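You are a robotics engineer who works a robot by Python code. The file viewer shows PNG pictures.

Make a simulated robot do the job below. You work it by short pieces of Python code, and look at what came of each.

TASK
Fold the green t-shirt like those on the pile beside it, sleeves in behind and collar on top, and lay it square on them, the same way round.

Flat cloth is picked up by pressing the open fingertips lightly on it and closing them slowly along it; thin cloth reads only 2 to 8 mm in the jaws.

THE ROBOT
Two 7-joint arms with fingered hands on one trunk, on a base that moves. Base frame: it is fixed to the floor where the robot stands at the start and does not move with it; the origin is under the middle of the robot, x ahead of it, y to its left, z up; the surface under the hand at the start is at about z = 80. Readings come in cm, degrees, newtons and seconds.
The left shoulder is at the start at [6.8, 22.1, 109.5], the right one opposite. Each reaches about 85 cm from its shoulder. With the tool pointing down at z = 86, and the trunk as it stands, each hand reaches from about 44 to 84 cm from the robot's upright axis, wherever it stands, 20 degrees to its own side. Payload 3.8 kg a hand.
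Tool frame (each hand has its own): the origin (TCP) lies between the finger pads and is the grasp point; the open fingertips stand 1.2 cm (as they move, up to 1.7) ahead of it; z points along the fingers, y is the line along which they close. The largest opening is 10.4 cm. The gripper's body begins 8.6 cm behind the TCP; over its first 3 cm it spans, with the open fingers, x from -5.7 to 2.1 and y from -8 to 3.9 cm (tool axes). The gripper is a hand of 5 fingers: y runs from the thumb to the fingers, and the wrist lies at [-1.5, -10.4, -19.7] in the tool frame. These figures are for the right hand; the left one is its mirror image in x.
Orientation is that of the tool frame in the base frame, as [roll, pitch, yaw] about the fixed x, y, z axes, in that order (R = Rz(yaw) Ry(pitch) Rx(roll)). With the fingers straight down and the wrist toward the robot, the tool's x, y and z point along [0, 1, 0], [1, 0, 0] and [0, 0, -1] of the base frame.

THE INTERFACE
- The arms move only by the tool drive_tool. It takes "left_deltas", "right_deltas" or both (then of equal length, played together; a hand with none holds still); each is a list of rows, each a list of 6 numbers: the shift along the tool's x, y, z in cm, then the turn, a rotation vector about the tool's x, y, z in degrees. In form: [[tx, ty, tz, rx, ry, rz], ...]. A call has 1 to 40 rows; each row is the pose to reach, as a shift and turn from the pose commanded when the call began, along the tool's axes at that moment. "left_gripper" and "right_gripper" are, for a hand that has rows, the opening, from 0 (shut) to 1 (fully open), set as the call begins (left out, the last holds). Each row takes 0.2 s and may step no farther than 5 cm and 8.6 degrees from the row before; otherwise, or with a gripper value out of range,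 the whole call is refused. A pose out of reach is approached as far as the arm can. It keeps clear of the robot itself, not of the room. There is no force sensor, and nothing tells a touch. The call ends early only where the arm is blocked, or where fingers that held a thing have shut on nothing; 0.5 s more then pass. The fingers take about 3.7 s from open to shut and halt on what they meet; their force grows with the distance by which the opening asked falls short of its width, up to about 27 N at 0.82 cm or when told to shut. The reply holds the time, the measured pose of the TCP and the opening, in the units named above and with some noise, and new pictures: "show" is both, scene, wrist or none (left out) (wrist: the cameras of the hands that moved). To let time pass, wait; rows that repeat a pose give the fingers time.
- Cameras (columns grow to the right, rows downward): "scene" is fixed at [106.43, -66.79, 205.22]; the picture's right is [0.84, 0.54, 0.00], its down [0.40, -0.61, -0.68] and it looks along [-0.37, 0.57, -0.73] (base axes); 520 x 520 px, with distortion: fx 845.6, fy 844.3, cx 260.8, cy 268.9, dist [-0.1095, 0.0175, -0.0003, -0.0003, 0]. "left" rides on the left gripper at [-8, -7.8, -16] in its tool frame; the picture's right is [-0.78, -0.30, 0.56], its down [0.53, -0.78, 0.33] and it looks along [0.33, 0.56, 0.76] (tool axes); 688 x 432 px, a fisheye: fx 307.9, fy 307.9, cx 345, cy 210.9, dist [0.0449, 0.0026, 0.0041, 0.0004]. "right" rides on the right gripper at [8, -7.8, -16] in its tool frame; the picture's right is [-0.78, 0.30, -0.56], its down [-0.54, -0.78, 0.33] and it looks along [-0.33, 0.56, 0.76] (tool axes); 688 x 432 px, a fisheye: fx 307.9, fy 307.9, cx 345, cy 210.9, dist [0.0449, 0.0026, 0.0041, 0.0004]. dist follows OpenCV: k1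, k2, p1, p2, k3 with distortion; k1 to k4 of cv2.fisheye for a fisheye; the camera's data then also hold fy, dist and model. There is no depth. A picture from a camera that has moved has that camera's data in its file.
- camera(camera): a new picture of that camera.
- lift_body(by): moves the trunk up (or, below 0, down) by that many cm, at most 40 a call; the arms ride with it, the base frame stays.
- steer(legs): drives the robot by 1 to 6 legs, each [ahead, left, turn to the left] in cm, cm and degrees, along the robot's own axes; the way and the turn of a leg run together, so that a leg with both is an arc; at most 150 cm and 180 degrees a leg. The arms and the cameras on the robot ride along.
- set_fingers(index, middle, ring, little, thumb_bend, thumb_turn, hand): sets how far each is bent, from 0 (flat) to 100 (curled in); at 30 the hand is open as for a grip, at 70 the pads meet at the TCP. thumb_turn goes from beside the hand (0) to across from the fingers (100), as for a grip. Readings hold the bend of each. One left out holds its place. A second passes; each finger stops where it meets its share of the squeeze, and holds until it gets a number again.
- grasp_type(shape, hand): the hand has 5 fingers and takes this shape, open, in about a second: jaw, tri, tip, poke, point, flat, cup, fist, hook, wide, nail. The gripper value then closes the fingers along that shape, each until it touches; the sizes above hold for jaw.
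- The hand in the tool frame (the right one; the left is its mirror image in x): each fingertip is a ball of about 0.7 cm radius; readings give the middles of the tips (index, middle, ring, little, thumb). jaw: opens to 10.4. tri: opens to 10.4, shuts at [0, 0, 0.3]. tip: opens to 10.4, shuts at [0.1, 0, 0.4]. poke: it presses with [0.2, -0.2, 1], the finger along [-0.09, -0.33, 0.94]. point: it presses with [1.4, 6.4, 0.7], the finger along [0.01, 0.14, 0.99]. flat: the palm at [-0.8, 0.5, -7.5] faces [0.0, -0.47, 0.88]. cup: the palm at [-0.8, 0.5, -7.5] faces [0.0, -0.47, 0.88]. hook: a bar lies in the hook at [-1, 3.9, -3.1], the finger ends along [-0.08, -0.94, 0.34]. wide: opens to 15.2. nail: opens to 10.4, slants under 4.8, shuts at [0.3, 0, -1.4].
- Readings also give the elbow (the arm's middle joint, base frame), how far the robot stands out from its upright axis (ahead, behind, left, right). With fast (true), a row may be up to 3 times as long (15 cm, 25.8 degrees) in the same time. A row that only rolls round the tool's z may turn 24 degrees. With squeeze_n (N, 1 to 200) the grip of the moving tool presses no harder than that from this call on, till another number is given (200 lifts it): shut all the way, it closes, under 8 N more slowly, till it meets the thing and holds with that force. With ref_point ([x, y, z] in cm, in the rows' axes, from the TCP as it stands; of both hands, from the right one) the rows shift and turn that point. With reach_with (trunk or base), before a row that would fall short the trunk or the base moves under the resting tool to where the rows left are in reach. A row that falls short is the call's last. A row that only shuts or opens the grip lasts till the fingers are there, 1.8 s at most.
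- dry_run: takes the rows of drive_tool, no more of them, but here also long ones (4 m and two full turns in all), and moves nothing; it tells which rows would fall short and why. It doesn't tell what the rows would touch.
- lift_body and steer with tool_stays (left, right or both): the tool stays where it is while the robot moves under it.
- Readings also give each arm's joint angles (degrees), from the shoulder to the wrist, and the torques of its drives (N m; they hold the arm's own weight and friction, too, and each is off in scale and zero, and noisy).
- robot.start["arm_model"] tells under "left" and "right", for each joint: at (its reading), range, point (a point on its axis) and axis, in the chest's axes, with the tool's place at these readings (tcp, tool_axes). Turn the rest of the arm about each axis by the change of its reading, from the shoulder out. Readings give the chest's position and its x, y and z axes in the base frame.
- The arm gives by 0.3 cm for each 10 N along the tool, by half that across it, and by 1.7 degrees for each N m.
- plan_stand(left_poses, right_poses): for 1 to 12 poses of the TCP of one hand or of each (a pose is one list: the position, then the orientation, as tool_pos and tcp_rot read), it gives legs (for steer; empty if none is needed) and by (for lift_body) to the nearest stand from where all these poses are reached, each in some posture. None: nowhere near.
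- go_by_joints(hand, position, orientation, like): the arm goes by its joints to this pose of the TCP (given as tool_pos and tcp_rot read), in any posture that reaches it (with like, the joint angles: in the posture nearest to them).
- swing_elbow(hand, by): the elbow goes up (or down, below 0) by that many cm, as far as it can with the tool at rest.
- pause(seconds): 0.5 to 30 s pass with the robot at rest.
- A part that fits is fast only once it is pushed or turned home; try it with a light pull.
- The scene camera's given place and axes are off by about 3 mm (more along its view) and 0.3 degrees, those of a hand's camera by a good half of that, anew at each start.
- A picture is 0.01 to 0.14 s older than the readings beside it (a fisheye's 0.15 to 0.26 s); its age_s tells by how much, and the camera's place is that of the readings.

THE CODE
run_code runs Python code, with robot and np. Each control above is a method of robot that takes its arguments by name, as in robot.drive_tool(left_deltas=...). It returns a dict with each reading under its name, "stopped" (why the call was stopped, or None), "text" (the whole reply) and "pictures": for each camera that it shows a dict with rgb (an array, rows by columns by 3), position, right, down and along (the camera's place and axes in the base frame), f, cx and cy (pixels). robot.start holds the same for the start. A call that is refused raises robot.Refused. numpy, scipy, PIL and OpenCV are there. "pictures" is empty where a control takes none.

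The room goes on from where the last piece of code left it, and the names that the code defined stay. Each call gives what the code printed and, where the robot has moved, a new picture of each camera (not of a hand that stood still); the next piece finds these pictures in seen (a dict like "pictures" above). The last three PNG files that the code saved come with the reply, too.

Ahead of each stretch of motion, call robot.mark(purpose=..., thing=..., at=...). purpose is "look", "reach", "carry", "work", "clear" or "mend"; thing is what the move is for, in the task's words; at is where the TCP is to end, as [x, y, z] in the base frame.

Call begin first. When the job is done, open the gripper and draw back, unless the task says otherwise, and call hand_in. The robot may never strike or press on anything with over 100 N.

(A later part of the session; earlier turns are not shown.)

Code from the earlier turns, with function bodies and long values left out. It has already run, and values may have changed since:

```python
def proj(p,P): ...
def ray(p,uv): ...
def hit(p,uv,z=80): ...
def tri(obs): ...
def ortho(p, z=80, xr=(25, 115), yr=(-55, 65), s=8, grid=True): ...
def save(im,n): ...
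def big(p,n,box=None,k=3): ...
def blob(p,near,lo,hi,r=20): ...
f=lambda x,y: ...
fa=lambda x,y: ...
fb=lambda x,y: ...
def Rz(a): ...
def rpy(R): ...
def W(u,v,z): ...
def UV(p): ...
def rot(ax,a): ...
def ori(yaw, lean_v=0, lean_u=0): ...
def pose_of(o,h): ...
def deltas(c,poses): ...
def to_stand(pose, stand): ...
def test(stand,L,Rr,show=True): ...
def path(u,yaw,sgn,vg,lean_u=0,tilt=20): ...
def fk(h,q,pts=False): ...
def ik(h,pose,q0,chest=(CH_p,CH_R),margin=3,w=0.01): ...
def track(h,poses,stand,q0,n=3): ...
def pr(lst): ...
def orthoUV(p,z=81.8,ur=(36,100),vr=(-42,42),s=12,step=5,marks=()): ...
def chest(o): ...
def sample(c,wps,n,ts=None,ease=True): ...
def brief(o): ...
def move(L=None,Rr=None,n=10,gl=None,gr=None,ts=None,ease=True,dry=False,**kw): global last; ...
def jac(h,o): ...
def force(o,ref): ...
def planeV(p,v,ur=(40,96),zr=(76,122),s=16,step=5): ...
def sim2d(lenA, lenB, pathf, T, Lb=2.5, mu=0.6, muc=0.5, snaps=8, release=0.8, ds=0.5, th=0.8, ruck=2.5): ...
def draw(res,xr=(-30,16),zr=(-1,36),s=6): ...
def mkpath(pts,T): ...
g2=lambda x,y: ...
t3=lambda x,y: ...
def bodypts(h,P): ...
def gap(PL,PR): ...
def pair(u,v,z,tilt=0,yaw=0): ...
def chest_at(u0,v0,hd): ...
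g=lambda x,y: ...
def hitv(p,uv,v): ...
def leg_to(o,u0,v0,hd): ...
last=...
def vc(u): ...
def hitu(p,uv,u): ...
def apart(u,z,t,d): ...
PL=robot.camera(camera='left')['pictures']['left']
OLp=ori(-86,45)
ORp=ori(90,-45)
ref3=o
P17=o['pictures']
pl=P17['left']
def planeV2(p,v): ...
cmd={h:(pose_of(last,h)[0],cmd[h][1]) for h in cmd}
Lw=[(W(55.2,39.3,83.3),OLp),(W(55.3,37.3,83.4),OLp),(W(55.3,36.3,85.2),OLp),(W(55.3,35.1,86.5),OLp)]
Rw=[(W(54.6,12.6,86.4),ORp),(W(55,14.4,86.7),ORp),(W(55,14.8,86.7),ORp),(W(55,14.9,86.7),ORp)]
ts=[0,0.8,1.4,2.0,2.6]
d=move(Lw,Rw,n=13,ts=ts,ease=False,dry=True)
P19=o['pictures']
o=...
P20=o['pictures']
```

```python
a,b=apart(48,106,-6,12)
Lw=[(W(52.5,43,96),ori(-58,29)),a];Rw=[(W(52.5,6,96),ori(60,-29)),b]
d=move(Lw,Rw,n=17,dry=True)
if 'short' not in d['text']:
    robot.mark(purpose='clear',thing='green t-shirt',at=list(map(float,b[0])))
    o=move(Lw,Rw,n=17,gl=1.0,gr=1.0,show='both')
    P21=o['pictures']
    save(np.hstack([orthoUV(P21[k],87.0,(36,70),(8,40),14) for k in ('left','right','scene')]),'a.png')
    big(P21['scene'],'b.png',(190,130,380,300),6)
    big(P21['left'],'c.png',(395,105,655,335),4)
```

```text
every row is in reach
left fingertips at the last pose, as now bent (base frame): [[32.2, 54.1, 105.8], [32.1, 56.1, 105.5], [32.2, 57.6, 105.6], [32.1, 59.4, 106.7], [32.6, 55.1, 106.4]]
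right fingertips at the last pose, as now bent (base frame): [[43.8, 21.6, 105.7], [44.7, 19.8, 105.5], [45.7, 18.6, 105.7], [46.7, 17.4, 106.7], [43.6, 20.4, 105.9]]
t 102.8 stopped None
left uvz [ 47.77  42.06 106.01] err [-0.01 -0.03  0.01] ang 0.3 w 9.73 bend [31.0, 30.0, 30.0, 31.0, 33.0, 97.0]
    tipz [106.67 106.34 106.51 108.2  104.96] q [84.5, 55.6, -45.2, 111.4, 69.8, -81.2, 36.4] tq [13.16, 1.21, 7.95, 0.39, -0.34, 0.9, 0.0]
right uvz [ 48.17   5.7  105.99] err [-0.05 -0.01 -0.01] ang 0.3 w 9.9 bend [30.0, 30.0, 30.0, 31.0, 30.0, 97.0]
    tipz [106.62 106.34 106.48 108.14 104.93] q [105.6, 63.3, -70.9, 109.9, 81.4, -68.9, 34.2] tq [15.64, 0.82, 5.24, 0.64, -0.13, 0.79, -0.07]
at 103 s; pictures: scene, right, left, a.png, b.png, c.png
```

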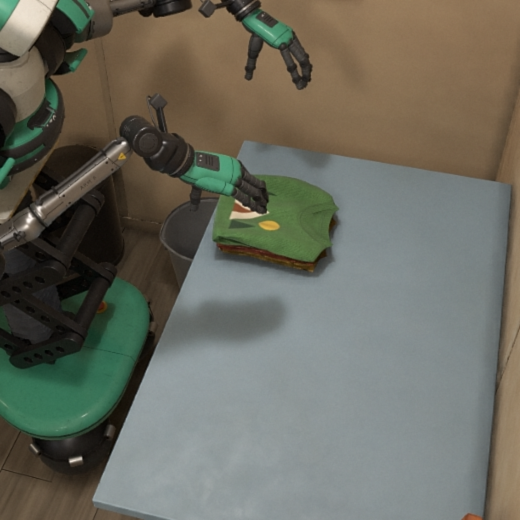

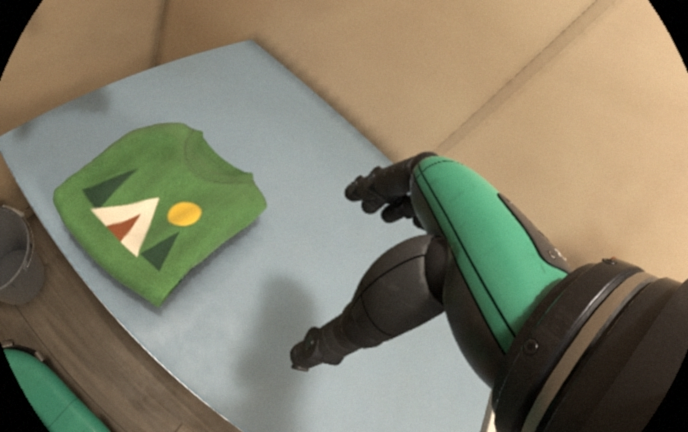

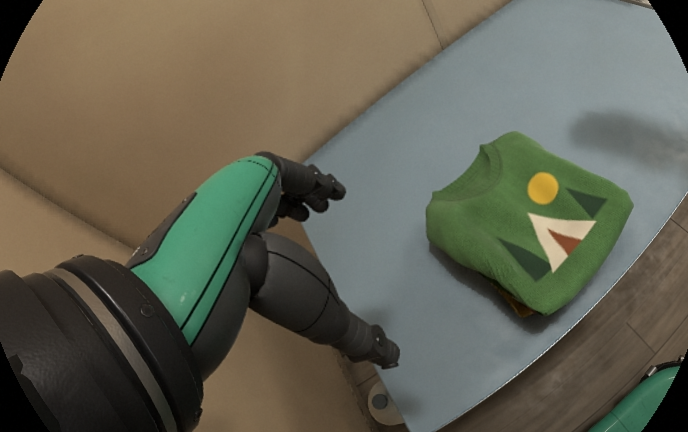

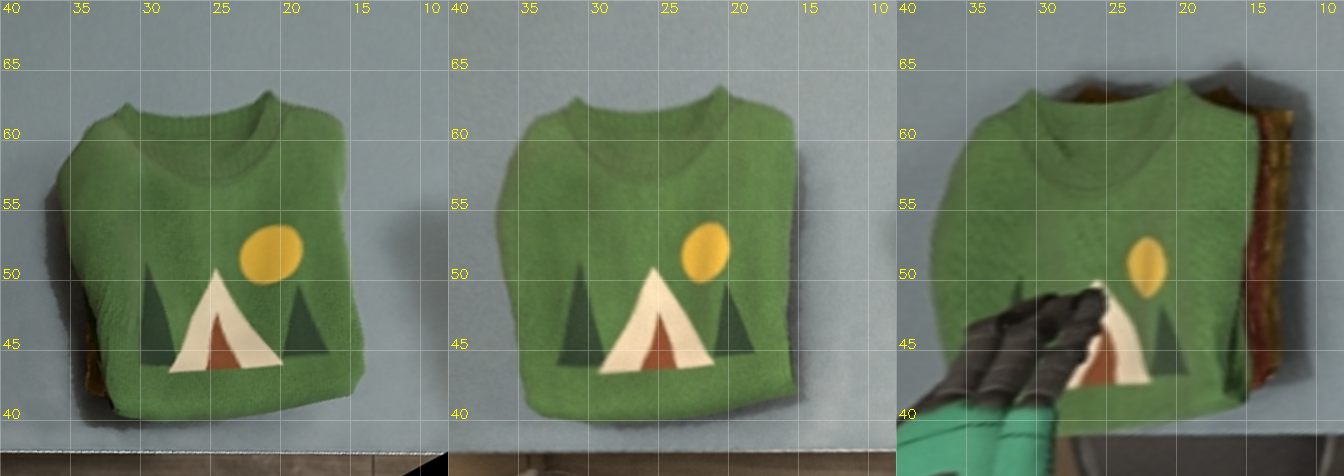

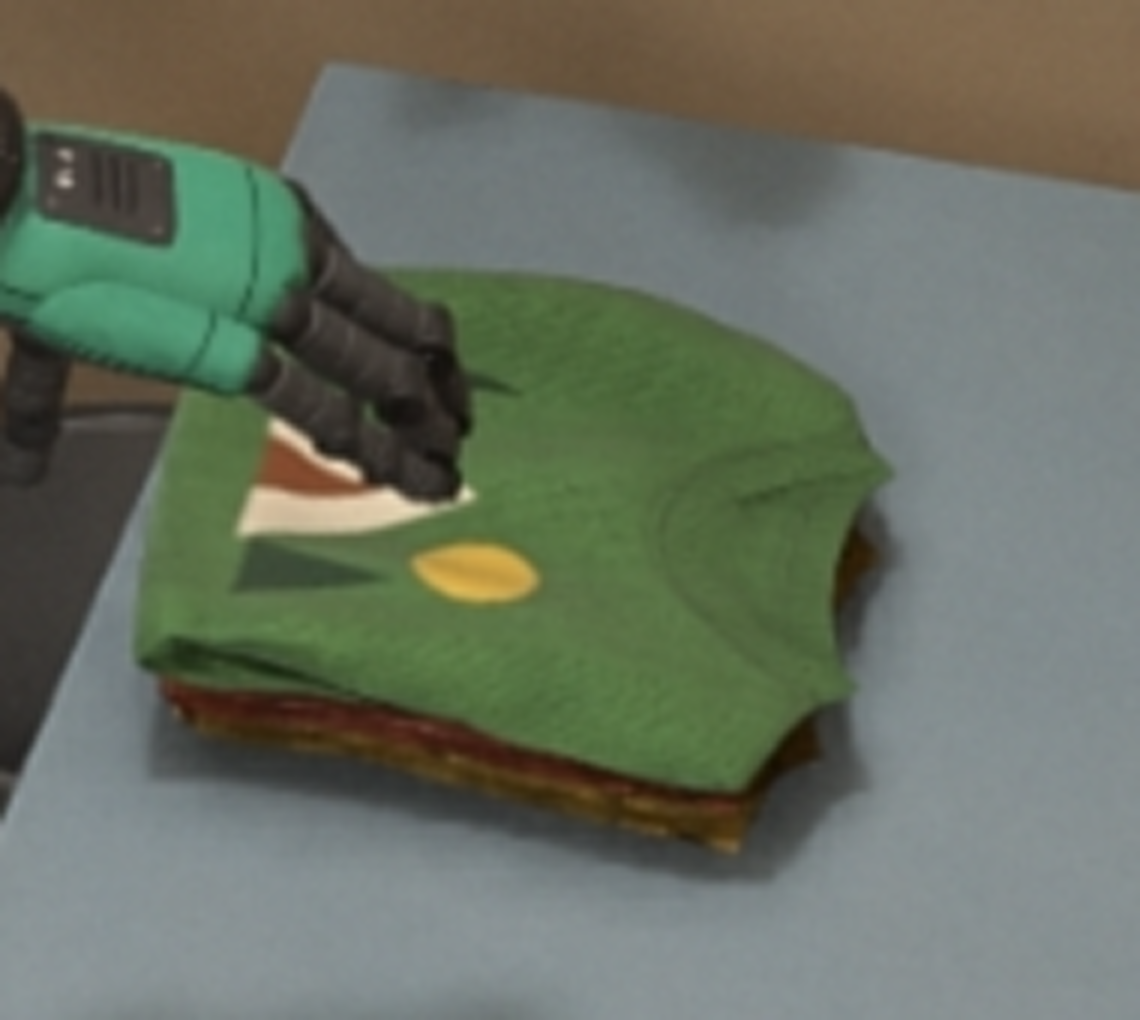

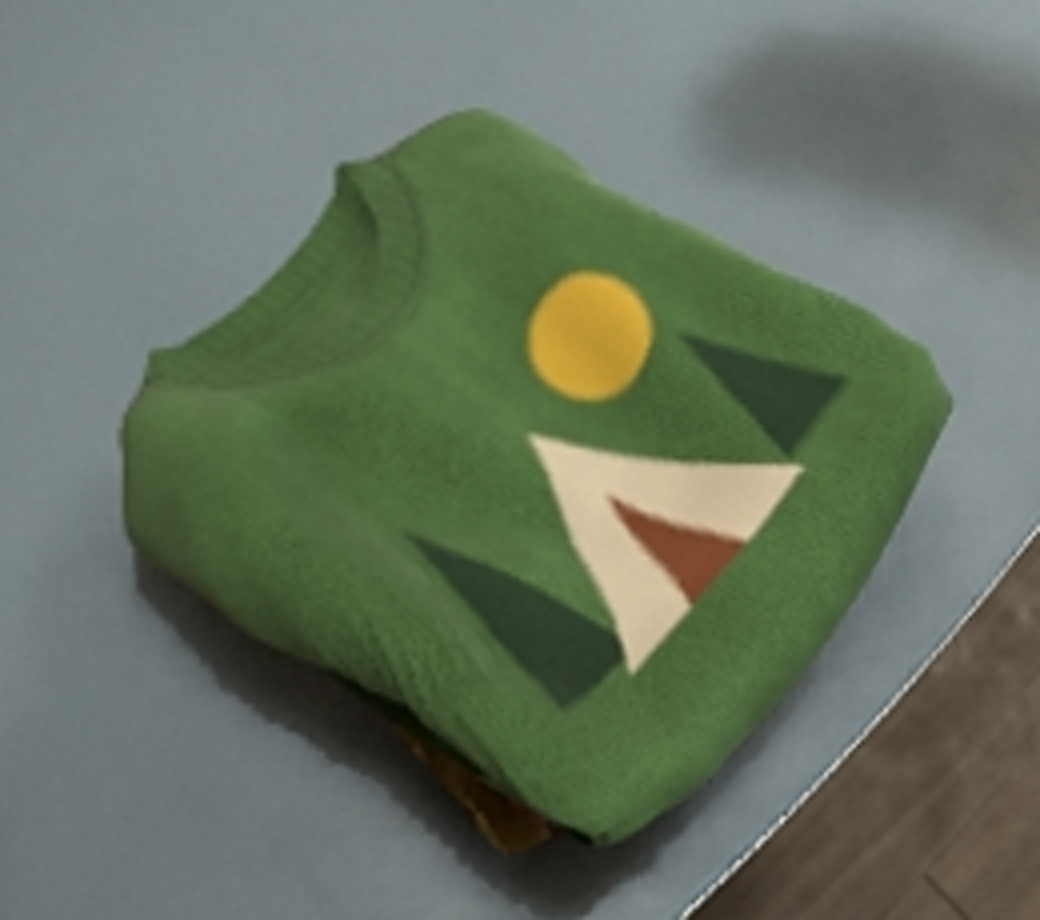

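Request:
hand_in()

```text
Handed in.
```

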